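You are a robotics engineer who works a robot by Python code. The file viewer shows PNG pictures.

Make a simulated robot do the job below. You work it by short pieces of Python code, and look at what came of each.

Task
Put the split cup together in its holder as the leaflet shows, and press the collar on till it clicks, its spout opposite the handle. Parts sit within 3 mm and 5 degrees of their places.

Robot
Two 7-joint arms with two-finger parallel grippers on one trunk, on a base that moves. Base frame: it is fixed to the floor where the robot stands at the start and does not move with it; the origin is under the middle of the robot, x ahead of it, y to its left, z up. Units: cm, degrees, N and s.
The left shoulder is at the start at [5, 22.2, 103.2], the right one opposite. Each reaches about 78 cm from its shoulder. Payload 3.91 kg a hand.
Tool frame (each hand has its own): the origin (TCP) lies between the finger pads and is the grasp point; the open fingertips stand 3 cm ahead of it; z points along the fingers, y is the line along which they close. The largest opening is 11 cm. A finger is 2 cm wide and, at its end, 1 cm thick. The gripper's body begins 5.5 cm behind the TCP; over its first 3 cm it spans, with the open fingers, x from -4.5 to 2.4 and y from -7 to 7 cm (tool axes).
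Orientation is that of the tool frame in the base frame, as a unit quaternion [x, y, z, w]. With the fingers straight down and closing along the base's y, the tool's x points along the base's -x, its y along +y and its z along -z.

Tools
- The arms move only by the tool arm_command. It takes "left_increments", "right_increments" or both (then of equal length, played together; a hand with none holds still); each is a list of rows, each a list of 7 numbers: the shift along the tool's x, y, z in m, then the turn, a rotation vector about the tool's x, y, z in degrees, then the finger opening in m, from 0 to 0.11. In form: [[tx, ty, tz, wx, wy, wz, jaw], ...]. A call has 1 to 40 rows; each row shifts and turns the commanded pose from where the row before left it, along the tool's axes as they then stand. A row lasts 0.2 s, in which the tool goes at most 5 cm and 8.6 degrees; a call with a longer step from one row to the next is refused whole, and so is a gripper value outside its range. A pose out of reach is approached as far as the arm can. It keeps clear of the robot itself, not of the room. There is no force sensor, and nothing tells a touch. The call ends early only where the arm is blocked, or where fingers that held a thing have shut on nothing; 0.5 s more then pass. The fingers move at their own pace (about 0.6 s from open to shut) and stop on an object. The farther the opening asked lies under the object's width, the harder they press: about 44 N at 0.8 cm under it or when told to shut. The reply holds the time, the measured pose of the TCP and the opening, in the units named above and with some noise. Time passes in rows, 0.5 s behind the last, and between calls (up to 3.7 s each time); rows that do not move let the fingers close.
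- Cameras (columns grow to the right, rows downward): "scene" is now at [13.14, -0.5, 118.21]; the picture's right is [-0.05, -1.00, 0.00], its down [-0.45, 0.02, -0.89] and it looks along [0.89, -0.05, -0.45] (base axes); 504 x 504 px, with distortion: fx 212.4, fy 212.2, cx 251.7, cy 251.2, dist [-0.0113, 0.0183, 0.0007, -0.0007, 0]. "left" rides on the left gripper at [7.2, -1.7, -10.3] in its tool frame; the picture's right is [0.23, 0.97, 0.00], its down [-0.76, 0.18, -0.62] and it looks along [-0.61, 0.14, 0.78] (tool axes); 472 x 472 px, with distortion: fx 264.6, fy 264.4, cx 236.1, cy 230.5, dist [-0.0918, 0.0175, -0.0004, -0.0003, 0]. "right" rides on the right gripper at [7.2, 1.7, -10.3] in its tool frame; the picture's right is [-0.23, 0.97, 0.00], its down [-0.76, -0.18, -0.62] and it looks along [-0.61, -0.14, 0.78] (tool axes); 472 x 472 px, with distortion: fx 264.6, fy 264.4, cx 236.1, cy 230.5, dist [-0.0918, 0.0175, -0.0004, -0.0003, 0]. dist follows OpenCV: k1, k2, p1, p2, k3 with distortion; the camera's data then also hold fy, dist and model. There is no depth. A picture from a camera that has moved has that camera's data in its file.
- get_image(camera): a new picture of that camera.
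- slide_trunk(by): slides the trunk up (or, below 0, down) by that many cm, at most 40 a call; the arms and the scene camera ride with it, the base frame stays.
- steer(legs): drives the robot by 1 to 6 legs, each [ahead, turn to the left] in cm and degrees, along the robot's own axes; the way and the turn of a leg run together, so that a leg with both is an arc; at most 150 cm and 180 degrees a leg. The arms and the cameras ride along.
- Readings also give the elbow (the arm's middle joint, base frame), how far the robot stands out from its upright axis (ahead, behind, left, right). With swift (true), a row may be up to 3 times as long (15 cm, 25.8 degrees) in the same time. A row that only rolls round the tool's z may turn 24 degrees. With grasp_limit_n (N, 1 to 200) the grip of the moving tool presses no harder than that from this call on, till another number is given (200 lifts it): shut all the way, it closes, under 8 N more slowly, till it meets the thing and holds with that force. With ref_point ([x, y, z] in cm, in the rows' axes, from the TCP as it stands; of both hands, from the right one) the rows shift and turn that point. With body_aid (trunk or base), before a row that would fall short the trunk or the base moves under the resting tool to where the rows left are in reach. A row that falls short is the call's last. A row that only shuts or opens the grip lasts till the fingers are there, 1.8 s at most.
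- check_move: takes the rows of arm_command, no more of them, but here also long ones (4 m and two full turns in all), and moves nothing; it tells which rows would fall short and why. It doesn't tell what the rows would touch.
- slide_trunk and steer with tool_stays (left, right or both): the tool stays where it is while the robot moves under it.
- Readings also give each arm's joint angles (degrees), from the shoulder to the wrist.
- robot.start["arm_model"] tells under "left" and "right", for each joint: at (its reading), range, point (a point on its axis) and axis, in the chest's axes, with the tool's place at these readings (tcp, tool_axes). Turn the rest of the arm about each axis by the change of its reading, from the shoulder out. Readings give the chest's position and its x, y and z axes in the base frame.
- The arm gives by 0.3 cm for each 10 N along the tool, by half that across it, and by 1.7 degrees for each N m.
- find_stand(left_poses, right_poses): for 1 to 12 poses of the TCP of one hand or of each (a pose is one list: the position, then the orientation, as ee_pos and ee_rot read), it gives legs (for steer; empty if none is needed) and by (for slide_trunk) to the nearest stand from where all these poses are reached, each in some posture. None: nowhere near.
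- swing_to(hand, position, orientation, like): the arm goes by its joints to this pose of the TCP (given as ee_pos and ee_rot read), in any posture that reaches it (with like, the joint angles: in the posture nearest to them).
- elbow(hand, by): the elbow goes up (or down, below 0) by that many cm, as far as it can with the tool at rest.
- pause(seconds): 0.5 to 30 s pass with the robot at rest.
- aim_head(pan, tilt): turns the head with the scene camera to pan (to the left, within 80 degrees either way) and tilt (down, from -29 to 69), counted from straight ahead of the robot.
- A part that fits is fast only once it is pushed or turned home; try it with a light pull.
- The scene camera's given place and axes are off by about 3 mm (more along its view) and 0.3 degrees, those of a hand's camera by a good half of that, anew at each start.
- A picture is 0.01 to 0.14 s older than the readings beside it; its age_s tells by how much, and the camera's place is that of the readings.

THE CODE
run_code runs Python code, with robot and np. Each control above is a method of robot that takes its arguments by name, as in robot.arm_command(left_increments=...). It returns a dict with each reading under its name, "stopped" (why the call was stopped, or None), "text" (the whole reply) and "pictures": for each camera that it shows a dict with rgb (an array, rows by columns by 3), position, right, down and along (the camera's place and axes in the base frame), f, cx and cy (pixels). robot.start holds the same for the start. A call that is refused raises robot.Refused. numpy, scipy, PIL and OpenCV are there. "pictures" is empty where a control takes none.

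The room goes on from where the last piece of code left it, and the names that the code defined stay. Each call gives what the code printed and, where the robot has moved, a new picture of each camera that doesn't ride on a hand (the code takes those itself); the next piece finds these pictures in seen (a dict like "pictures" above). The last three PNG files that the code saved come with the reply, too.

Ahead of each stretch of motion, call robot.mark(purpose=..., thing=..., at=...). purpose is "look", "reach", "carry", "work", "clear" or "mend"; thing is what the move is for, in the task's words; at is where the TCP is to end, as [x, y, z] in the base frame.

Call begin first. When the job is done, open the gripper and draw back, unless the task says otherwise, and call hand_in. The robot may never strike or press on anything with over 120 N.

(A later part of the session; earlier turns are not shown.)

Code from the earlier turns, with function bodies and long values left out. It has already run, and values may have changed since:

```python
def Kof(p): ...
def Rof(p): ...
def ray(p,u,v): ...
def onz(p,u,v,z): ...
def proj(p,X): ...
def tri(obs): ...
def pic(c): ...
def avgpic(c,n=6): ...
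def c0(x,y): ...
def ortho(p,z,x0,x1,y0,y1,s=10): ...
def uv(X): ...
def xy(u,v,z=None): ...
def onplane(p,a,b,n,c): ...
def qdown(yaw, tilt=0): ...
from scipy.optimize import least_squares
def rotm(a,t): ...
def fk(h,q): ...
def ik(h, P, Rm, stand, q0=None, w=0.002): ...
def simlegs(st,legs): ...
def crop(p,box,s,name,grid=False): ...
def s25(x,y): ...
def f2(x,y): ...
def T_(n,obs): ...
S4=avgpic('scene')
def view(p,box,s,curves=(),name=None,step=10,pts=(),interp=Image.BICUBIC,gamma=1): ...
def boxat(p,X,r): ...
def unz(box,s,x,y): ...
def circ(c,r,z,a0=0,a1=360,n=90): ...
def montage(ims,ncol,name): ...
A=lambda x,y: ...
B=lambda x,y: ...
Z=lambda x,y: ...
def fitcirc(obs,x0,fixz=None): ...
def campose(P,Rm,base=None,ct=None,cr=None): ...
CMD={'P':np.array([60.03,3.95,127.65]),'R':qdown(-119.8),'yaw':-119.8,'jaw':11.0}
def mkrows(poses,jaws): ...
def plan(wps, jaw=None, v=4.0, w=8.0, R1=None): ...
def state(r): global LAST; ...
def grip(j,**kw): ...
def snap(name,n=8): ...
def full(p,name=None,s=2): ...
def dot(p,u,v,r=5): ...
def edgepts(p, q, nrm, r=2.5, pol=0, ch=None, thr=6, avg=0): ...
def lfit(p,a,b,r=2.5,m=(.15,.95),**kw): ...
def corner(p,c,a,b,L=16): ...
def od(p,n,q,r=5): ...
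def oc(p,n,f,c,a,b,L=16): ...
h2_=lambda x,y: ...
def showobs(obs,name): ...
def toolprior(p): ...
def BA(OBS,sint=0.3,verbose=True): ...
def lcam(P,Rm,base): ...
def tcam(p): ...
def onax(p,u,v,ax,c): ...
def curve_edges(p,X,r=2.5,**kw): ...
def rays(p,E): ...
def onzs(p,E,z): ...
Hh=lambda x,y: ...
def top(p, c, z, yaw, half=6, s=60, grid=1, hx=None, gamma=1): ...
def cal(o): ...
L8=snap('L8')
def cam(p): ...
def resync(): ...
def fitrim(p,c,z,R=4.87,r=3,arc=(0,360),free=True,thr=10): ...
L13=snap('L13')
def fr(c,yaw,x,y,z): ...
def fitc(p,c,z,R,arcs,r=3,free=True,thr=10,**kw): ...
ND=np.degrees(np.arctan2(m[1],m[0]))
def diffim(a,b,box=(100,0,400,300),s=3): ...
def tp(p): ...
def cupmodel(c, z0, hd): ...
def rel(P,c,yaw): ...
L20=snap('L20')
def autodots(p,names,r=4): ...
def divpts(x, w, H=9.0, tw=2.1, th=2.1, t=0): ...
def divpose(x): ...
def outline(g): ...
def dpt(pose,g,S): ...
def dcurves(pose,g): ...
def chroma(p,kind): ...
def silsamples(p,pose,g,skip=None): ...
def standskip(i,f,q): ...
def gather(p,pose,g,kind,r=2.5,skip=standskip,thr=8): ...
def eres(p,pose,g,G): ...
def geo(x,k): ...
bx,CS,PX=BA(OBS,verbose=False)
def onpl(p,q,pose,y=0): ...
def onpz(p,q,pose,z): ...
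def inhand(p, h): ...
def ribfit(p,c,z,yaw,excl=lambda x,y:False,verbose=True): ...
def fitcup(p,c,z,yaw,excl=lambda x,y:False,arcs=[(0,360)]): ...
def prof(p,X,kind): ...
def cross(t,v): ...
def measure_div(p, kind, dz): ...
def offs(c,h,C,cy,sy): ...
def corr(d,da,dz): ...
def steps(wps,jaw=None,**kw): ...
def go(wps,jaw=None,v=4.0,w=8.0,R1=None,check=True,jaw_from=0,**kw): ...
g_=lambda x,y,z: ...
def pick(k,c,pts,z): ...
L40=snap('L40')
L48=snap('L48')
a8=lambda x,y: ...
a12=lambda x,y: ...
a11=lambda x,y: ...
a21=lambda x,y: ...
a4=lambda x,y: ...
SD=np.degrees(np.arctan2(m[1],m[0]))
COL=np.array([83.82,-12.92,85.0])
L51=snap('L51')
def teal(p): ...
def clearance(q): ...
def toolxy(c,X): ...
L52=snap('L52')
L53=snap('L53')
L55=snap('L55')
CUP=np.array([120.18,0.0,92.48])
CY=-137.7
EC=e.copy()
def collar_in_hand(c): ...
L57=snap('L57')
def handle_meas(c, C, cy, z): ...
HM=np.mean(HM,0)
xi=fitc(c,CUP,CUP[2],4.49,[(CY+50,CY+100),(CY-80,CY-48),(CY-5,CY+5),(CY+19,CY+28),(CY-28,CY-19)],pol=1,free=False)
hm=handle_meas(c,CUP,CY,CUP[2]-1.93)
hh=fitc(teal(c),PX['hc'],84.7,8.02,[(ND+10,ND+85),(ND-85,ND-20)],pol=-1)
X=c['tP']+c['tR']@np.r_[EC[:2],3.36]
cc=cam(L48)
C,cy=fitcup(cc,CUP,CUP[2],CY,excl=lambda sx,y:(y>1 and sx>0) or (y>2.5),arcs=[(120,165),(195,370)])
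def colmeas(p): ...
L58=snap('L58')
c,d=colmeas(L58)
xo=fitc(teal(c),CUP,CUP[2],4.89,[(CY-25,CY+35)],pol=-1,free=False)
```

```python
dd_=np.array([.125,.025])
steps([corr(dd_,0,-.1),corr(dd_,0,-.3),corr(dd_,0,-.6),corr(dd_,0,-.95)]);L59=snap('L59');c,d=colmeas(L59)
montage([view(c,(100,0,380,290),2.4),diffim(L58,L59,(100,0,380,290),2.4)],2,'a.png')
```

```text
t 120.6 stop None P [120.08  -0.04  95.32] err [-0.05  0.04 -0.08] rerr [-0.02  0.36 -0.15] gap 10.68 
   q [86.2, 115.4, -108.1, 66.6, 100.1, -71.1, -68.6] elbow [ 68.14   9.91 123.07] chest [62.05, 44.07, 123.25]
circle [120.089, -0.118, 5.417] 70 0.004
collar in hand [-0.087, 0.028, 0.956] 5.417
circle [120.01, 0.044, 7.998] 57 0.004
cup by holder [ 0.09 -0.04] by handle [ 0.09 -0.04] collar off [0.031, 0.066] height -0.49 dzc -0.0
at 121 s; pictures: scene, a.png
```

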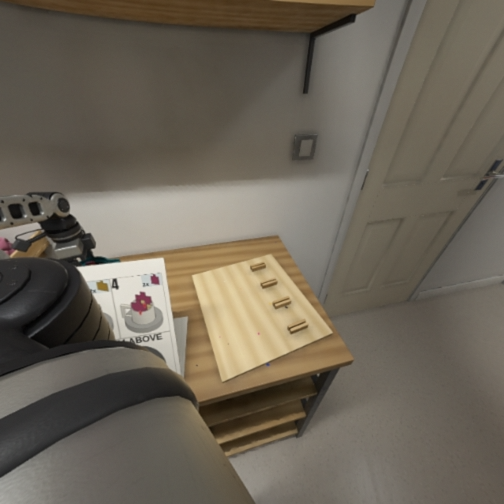

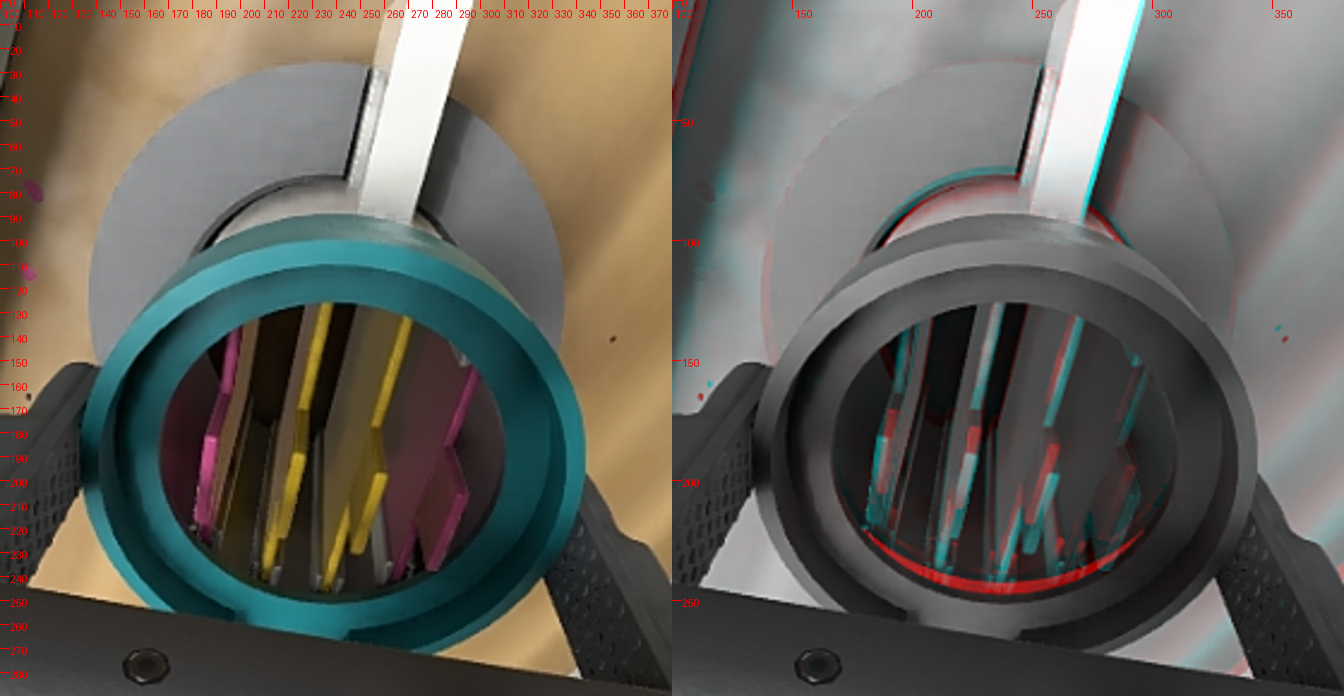

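```python
# flange heights from the pictures on the mat
ob=[];ob2=[]
for p in (L51,L52,L53,L55):
    cc=cam(p);xo=fitc(teal(cc),COL,85.0,5.40,[(SD+110,SD+250)],pol=-1);k=5.4/xo[2];o=cc['position'];Cc=o+(np.r_[xo[:2],85]-o)*k
    e,s=curve_edges(teal(cc),circ(Cc,3.94,Cc[2]-1.05,SD+165,SD+225,30),4,pol=1);ob.append((cc,Cc,e[s>10]))
    e,s=curve_edges(teal(cc),circ(Cc,3.94,Cc[2]-1.05,SD+60,SD+110,30),4,pol=1);ob.append((cc,Cc,e[s>10]))
s=least_squares(lambda x:np.concatenate([np.linalg.norm(onzs(cc,e,Cc[2]-x[1])[:,:2]-Cc[:2],axis=1)-x[0] for cc,Cc,e in ob]),[3.94,1.05],loss='cauchy',f_scale=.03);print('hole r, depth of top',s.x);rh=s.x[0]
cc=cam(L57);Cc=cc['tP']+cc['tR']@EC
e,st=curve_edges(cc,circ(Cc,rh,Cc[2]-1.35,CY-30,CY+30,30),4,pol=-1);s=least_squares(lambda x:np.linalg.norm(onzs(cc,e[st>10],Cc[2]-x[0])[:,:2]-Cc[:2],axis=1)-rh,[1.3]);print('underside below top',s.x)
skirt=2.4-s.x[0];zs=CMD['P'][2]-(skirt-.49);print(skirt,zs)
assert .7<skirt<1.4
robot.mark(purpose='work',thing='press the collar on till it clicks',at=[120.1,-0.05,float(zs)])
go([corr([.02,.04],0,zs-.8-CMD['P'][2])],v=.3);L60=snap('L60');c,d=colmeas(L60)
montage([view(c,(100,0,380,290),2.4),diffim(L59,L60,(100,0,380,290),2.4)],2,'a.png')
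```

```text
circle [83.836, -12.884, 5.404] 70 0.003
circle [83.862, -12.815, 5.372] 70 0.003
circle [83.809, -12.924, 5.392] 70 0.003
circle [83.953, -12.92, 5.407] 70 0.003
hole r, depth of top [3.99 1.22]
underside below top [1.58]
0.8211692770449515 95.06883072295504
t 121.9 stop None P [120.11   0.02  94.91] err [-0.01  0.06  0.64] rerr [-0.12  0.32 -0.26] gap 10.68 
   q [86.7, 115.0, -109.6, 66.0, 100.6, -70.2, -68.9] elbow [ 68.41  10.11 123.14] chest [61.92, 44.24, 123.32]
circle [120.116, -0.046, 5.41] 70 0.003
collar in hand [-0.071, 0.028, 0.956] 5.41
circle [120.122, 0.145, 7.891] 57 0.005
cup by holder [ 0.04 -0.01] by handle [ 0.04 -0.01] collar off [0.03, 0.008] height -0.88 dzc -0.28
at 122 s; pictures: scene, a.png
```

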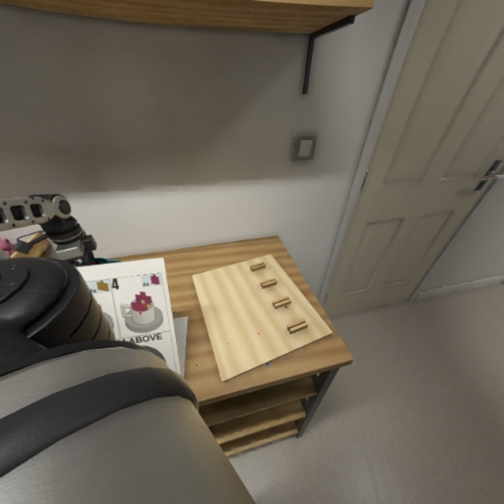

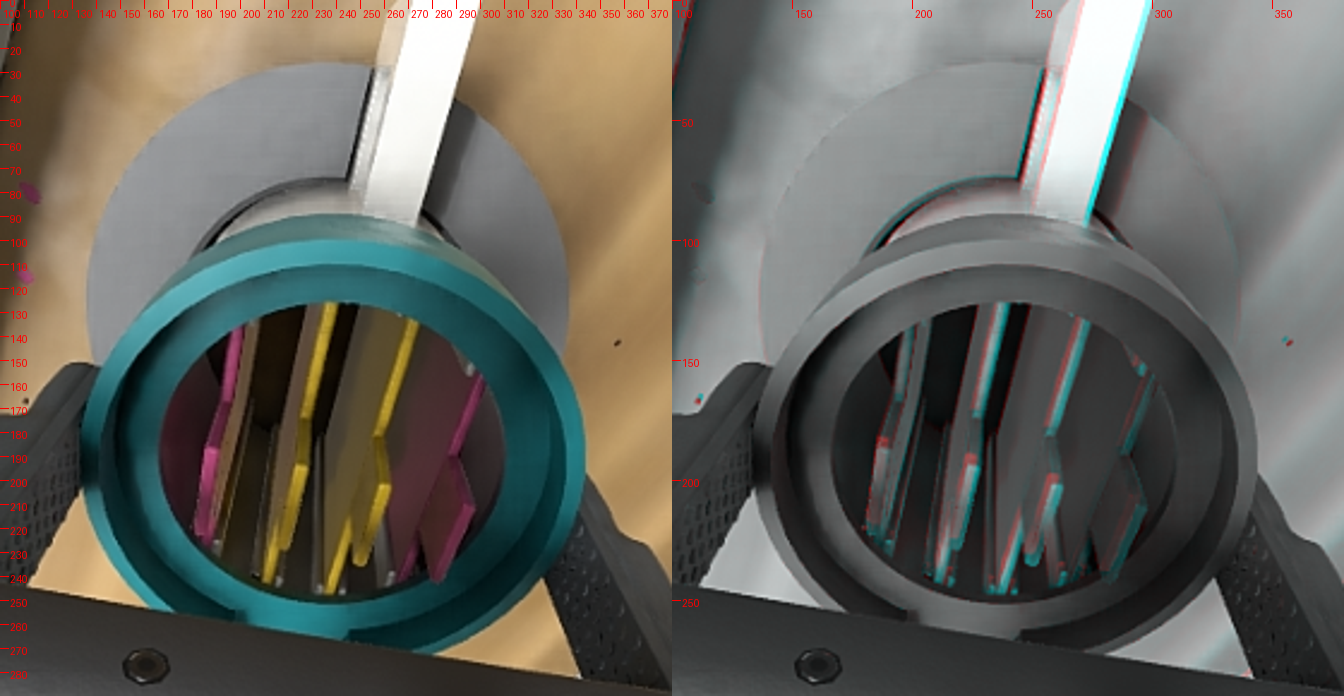

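```python
go([corr([0,0],0,-.75)],v=.3);L61=snap('L61');c,d=colmeas(L61)
montage([view(c,(150,110,330,270),3.7),diffim(L60,L61,(150,110,330,270),3.7)],2,'a.png')
```

```text
t 122.9 stop None P [120.09   0.02  94.86] err [-0.03  0.06  1.34] rerr [-0.59  0.26 -0.26] gap 10.69 
   q [86.9, 114.9, -110.0, 65.9, 100.6, -69.5, -68.8] elbow [ 68.23  10.41 123.31] chest [61.7, 44.35, 123.23]
circle [120.094, -0.077, 5.427] 70 0.004
collar in hand [-0.092, 0.05, 0.956] 5.427
circle [120.145, 0.213, 7.812] 57 0.004
cup by holder [ 0.05 -0.03] by handle [ 0.05 -0.03] collar off [0.037, 0.023] height -0.93 dzc -0.48
at 123 s; pictures: scene, a.png
```

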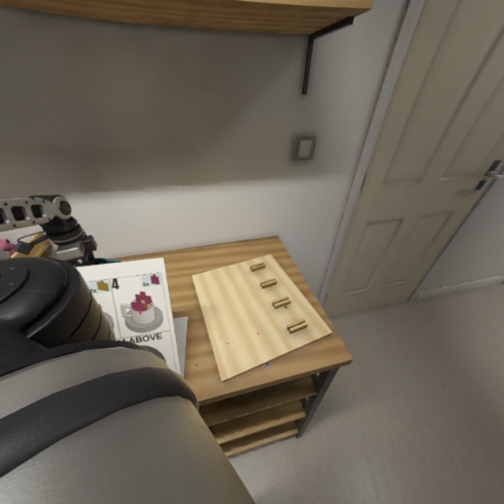

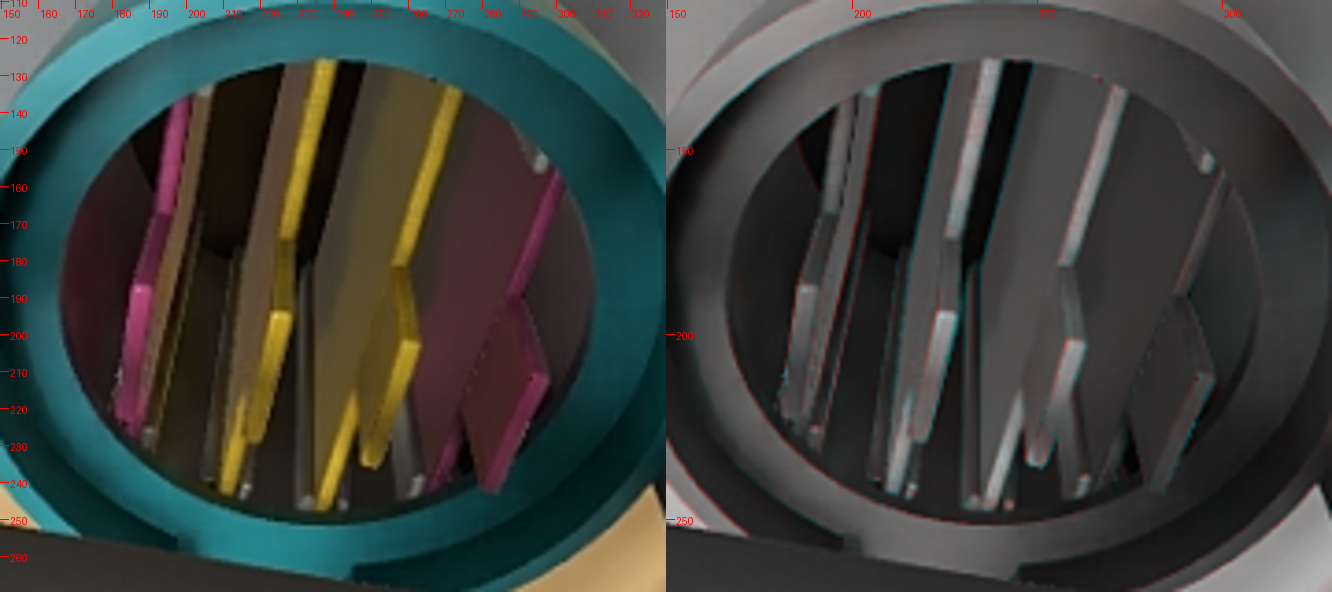

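```python
robot.mark(purpose='work',thing='check the collar with a light pull',at=[120.1,-0.05,95.4])
go([corr([0,0],0,95.42-CMD['P'][2])],v=.5);L62=snap('L62');c,d=colmeas(L62)
montage([diffim(L59,L62,(100,0,380,290),2.4),diffim(L60,L62,(100,0,380,290),2.4)],2,'a.png')
```

```text
t 124.4 stop None P [120.12   0.1   95.35] err [ 0.    0.14 -0.07] rerr [ 0.05  0.51 -0.15] gap 10.68 
   q [85.8, 115.6, -107.9, 66.9, 100.2, -71.1, -68.5] elbow [ 68.41   9.81 123.6 ] chest [62.05, 44.28, 123.12]
circle [120.158, -0.06, 5.43] 70 0.005
collar in hand [-0.099, 0.053, 0.956] 5.43
circle [120.062, 0.024, 8.005] 57 0.005
cup by holder [0.06 0.01] by handle [0.06 0.01] collar off [-0.042, -0.006] height -0.43 dzc 0.01
at 124 s; pictures: scene, a.png
```

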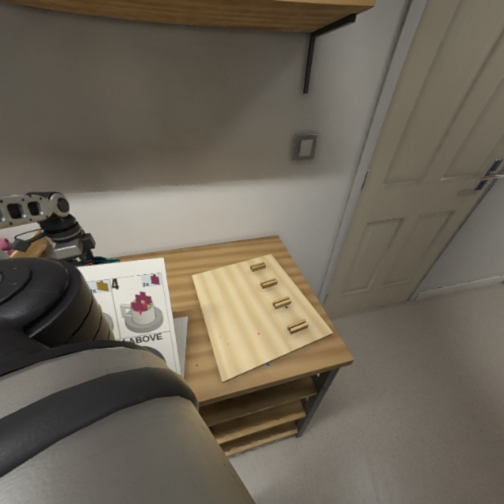

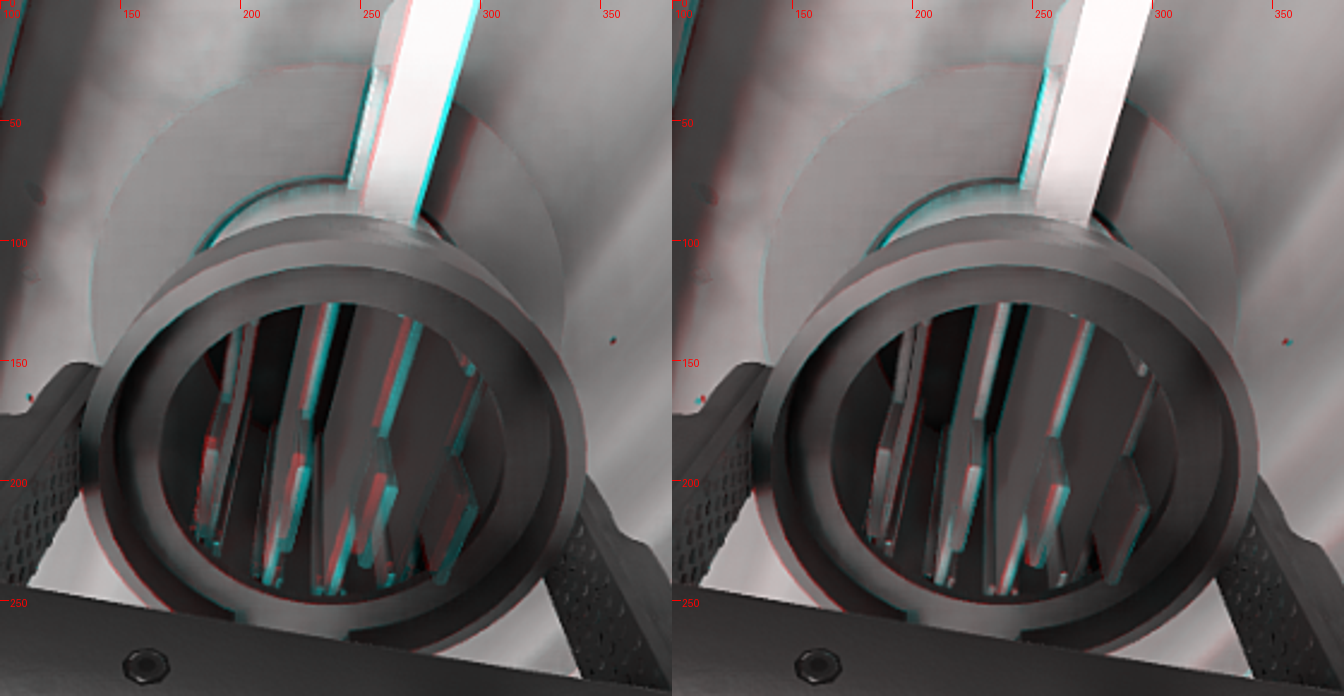

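```python
robot.mark(purpose='work',thing='seat the cup in its holder',at=[120.1,-0.05,94.95])
go([corr([0,0],0,94.78-CMD['P'][2])],v=.35);L63=snap('L63')
robot.mark(purpose='clear',thing='the collar',at=[120.1,0.0,106])
steps([corr([0,0],0,.15)],jaw=11);L64=snap('L64');c=cam(L64);e,R_=collar_in_hand(c)
montage([view(L64,(100,0,380,290),2.4),diffim(L63,L64,(100,0,380,290),2.4)],2,'a.png')
```

```text
t 125.1 stop None P [120.17   0.05  94.92] err [0.05 0.09 0.14] rerr [-0.27  0.39 -0.15] gap 10.68 
   q [86.1, 115.4, -109.1, 66.9, 100.4, -69.9, -68.4] elbow [ 68.23   9.79 123.37] chest [62.04, 44.18, 123.37]
t 125.8 stop None P [120.2    0.06  94.94] err [0.08 0.1  0.01] rerr [ 0.04 -0.11 -0.15] gap 11.0 
   q [86.4, 115.5, -109.1, 66.5, 100.9, -70.2, -69.0] elbow [ 68.38   9.96 123.31] chest [62.06, 44.16, 123.36]
circle [120.11, 0.058, 5.415] 70 0.004
collar in hand [-0.068, -0.033, 0.956] 5.415
at 126 s; pictures: scene, a.png
```

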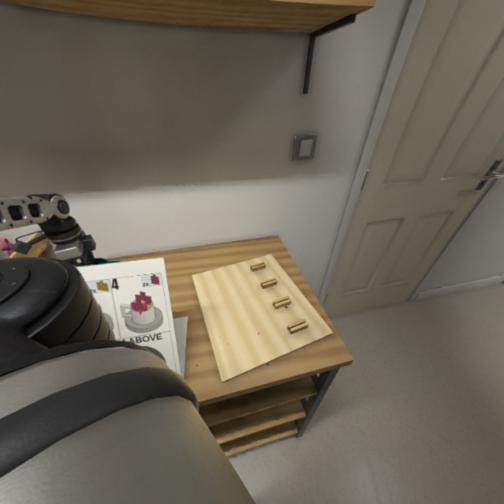

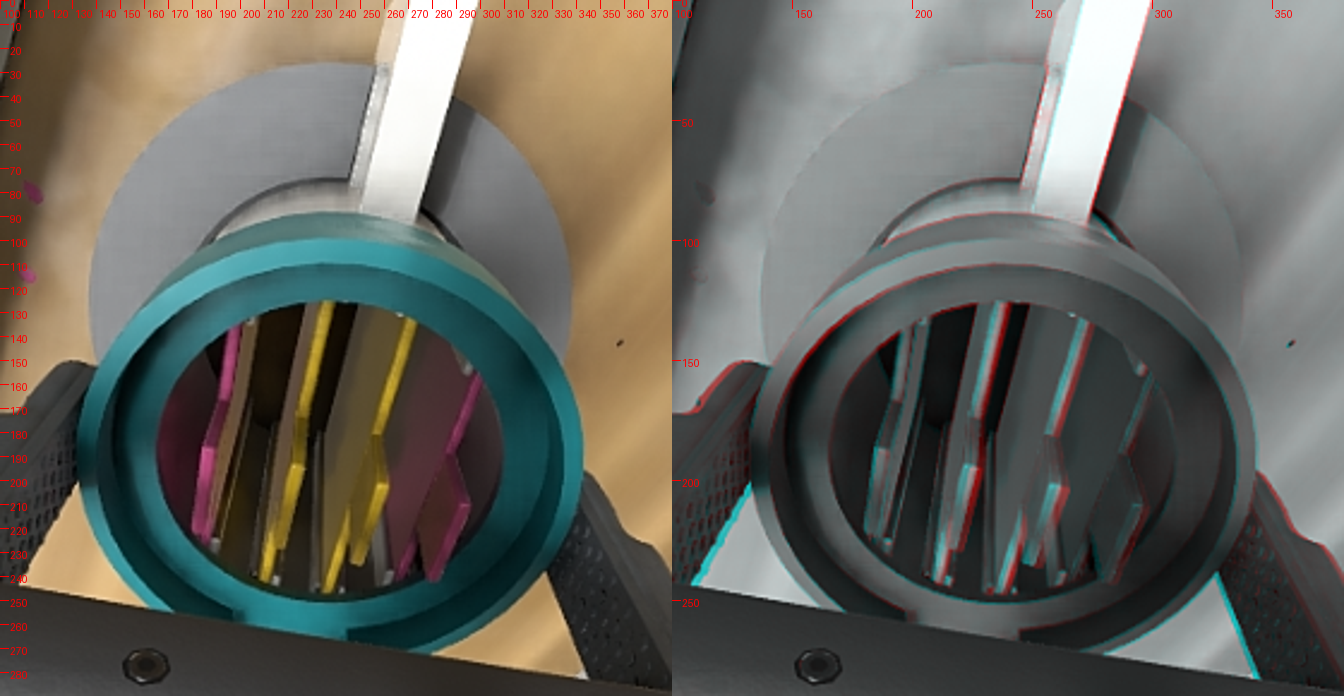

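```python
steps([corr([0,.05],0,z) for z in (.3,1.0,2.0,3.5,6.5,10,13,15)]);L65=snap('L65');c=cam(L65)
zt=92.48-.88+2.4
xo=fitc(teal(c),CUP,zt,5.40,[(CY+25,CY+335)],pol=-1);k=5.405/xo[2];o=c['position'];Cc=o+(np.r_[xo[:2],zt]-o)*k;print('collar top',Cc)
hh=fitc(teal(c),PX['hc'],84.7,8.02,[(ND+10,ND+95),(ND-95,ND-20)],pol=-1);print('collar rel holder',rel(Cc,hh,CY))
handle_meas(c,Cc,CY,92.48-1.93)
top(c,Cc,Cc[2],CY,7,62,hx=(-10,9)).save('a.png');full(L65,'b.png',2.5)
S9=avgpic('scene');diffim(S4,S9,(100,220,360,400),4).save('c.png')
```

```text
t 127.9 stop None P [120.1    0.02 109.99] err [0.01 0.02 0.06] rerr [ 0.04 -0.11 -0.15] gap 11.0 
   q [75.1, 119.7, -76.4, 68.6, 96.7, -93.2, -67.8] elbow [ 69.29   8.27 126.95] chest [62.06, 44.16, 123.36]
circle [120.084, 0.053, 5.408] 155 0.006
collar top [120.09   0.06  94.01]
circle [120.086, 0.035, 7.994] 78 0.006
collar rel holder [-0.01 -0.02]
handle tip 9.419 centre 0.004 width 1.237
at 128 s; pictures: scene, a.png, b.png, c.png
```

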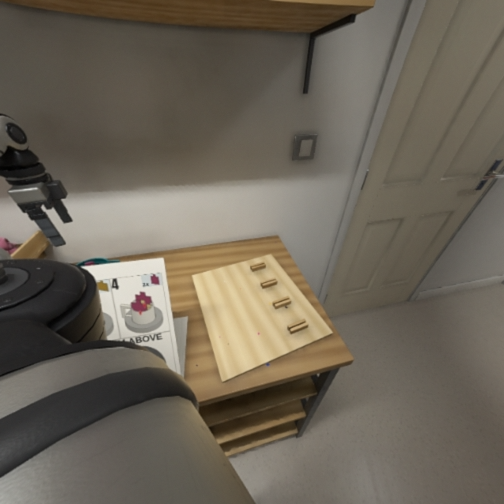

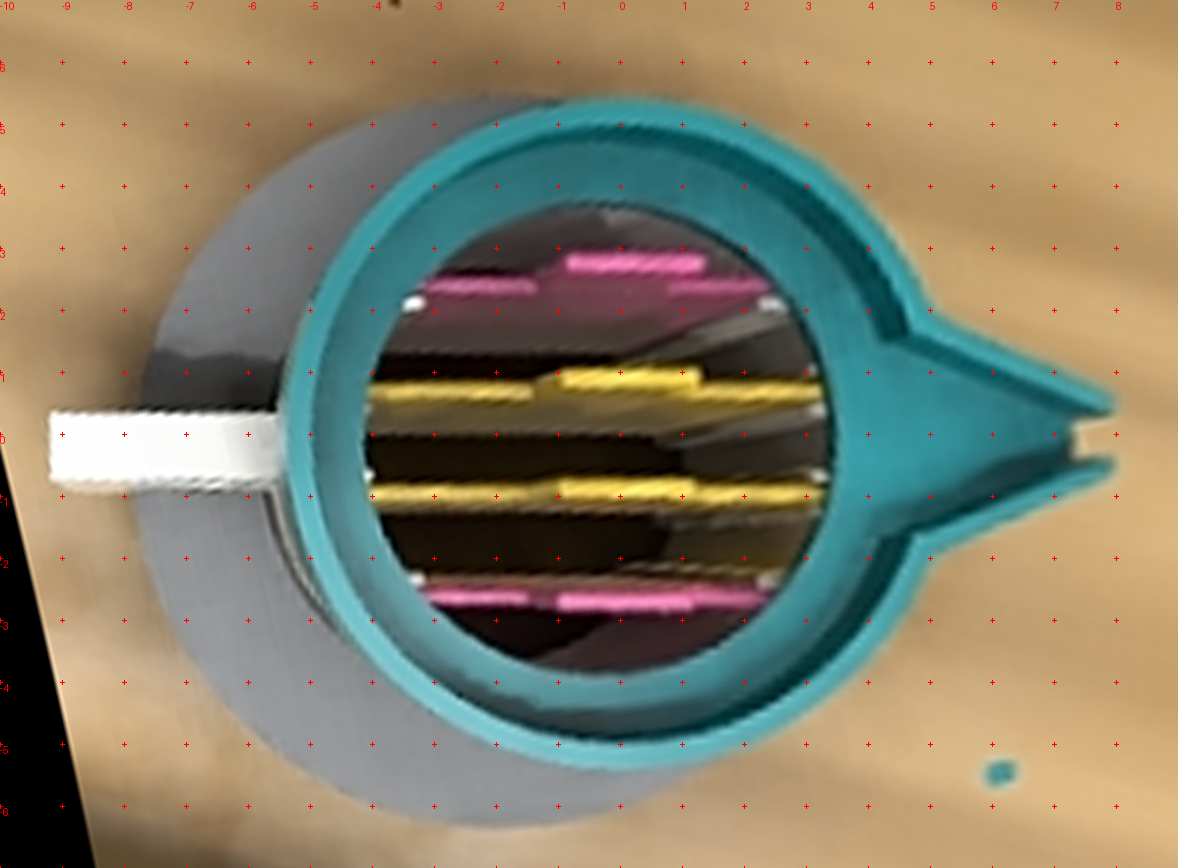

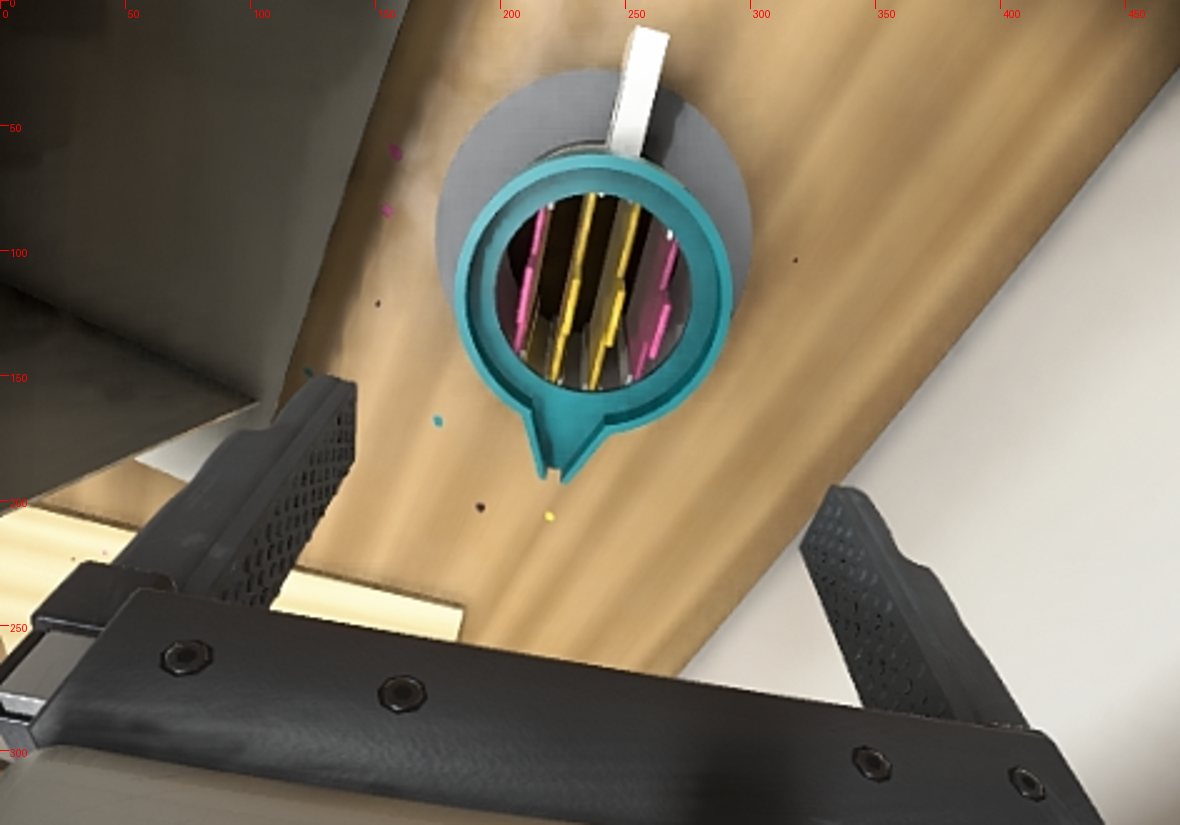

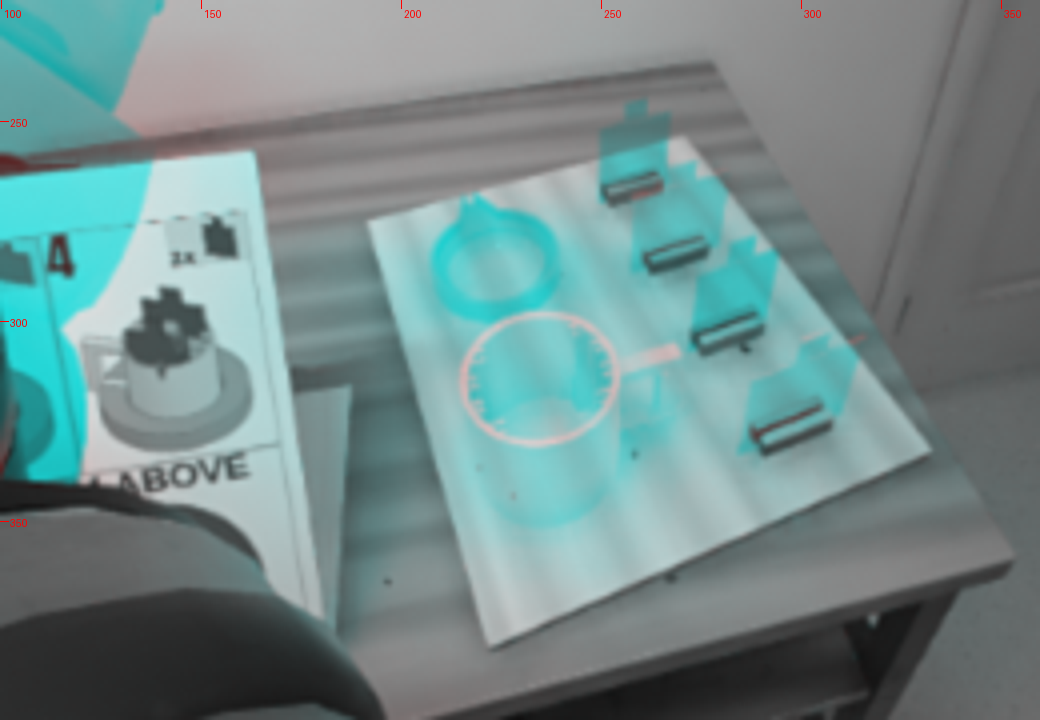

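Request:
hand_in()

```text
Handed in.
```

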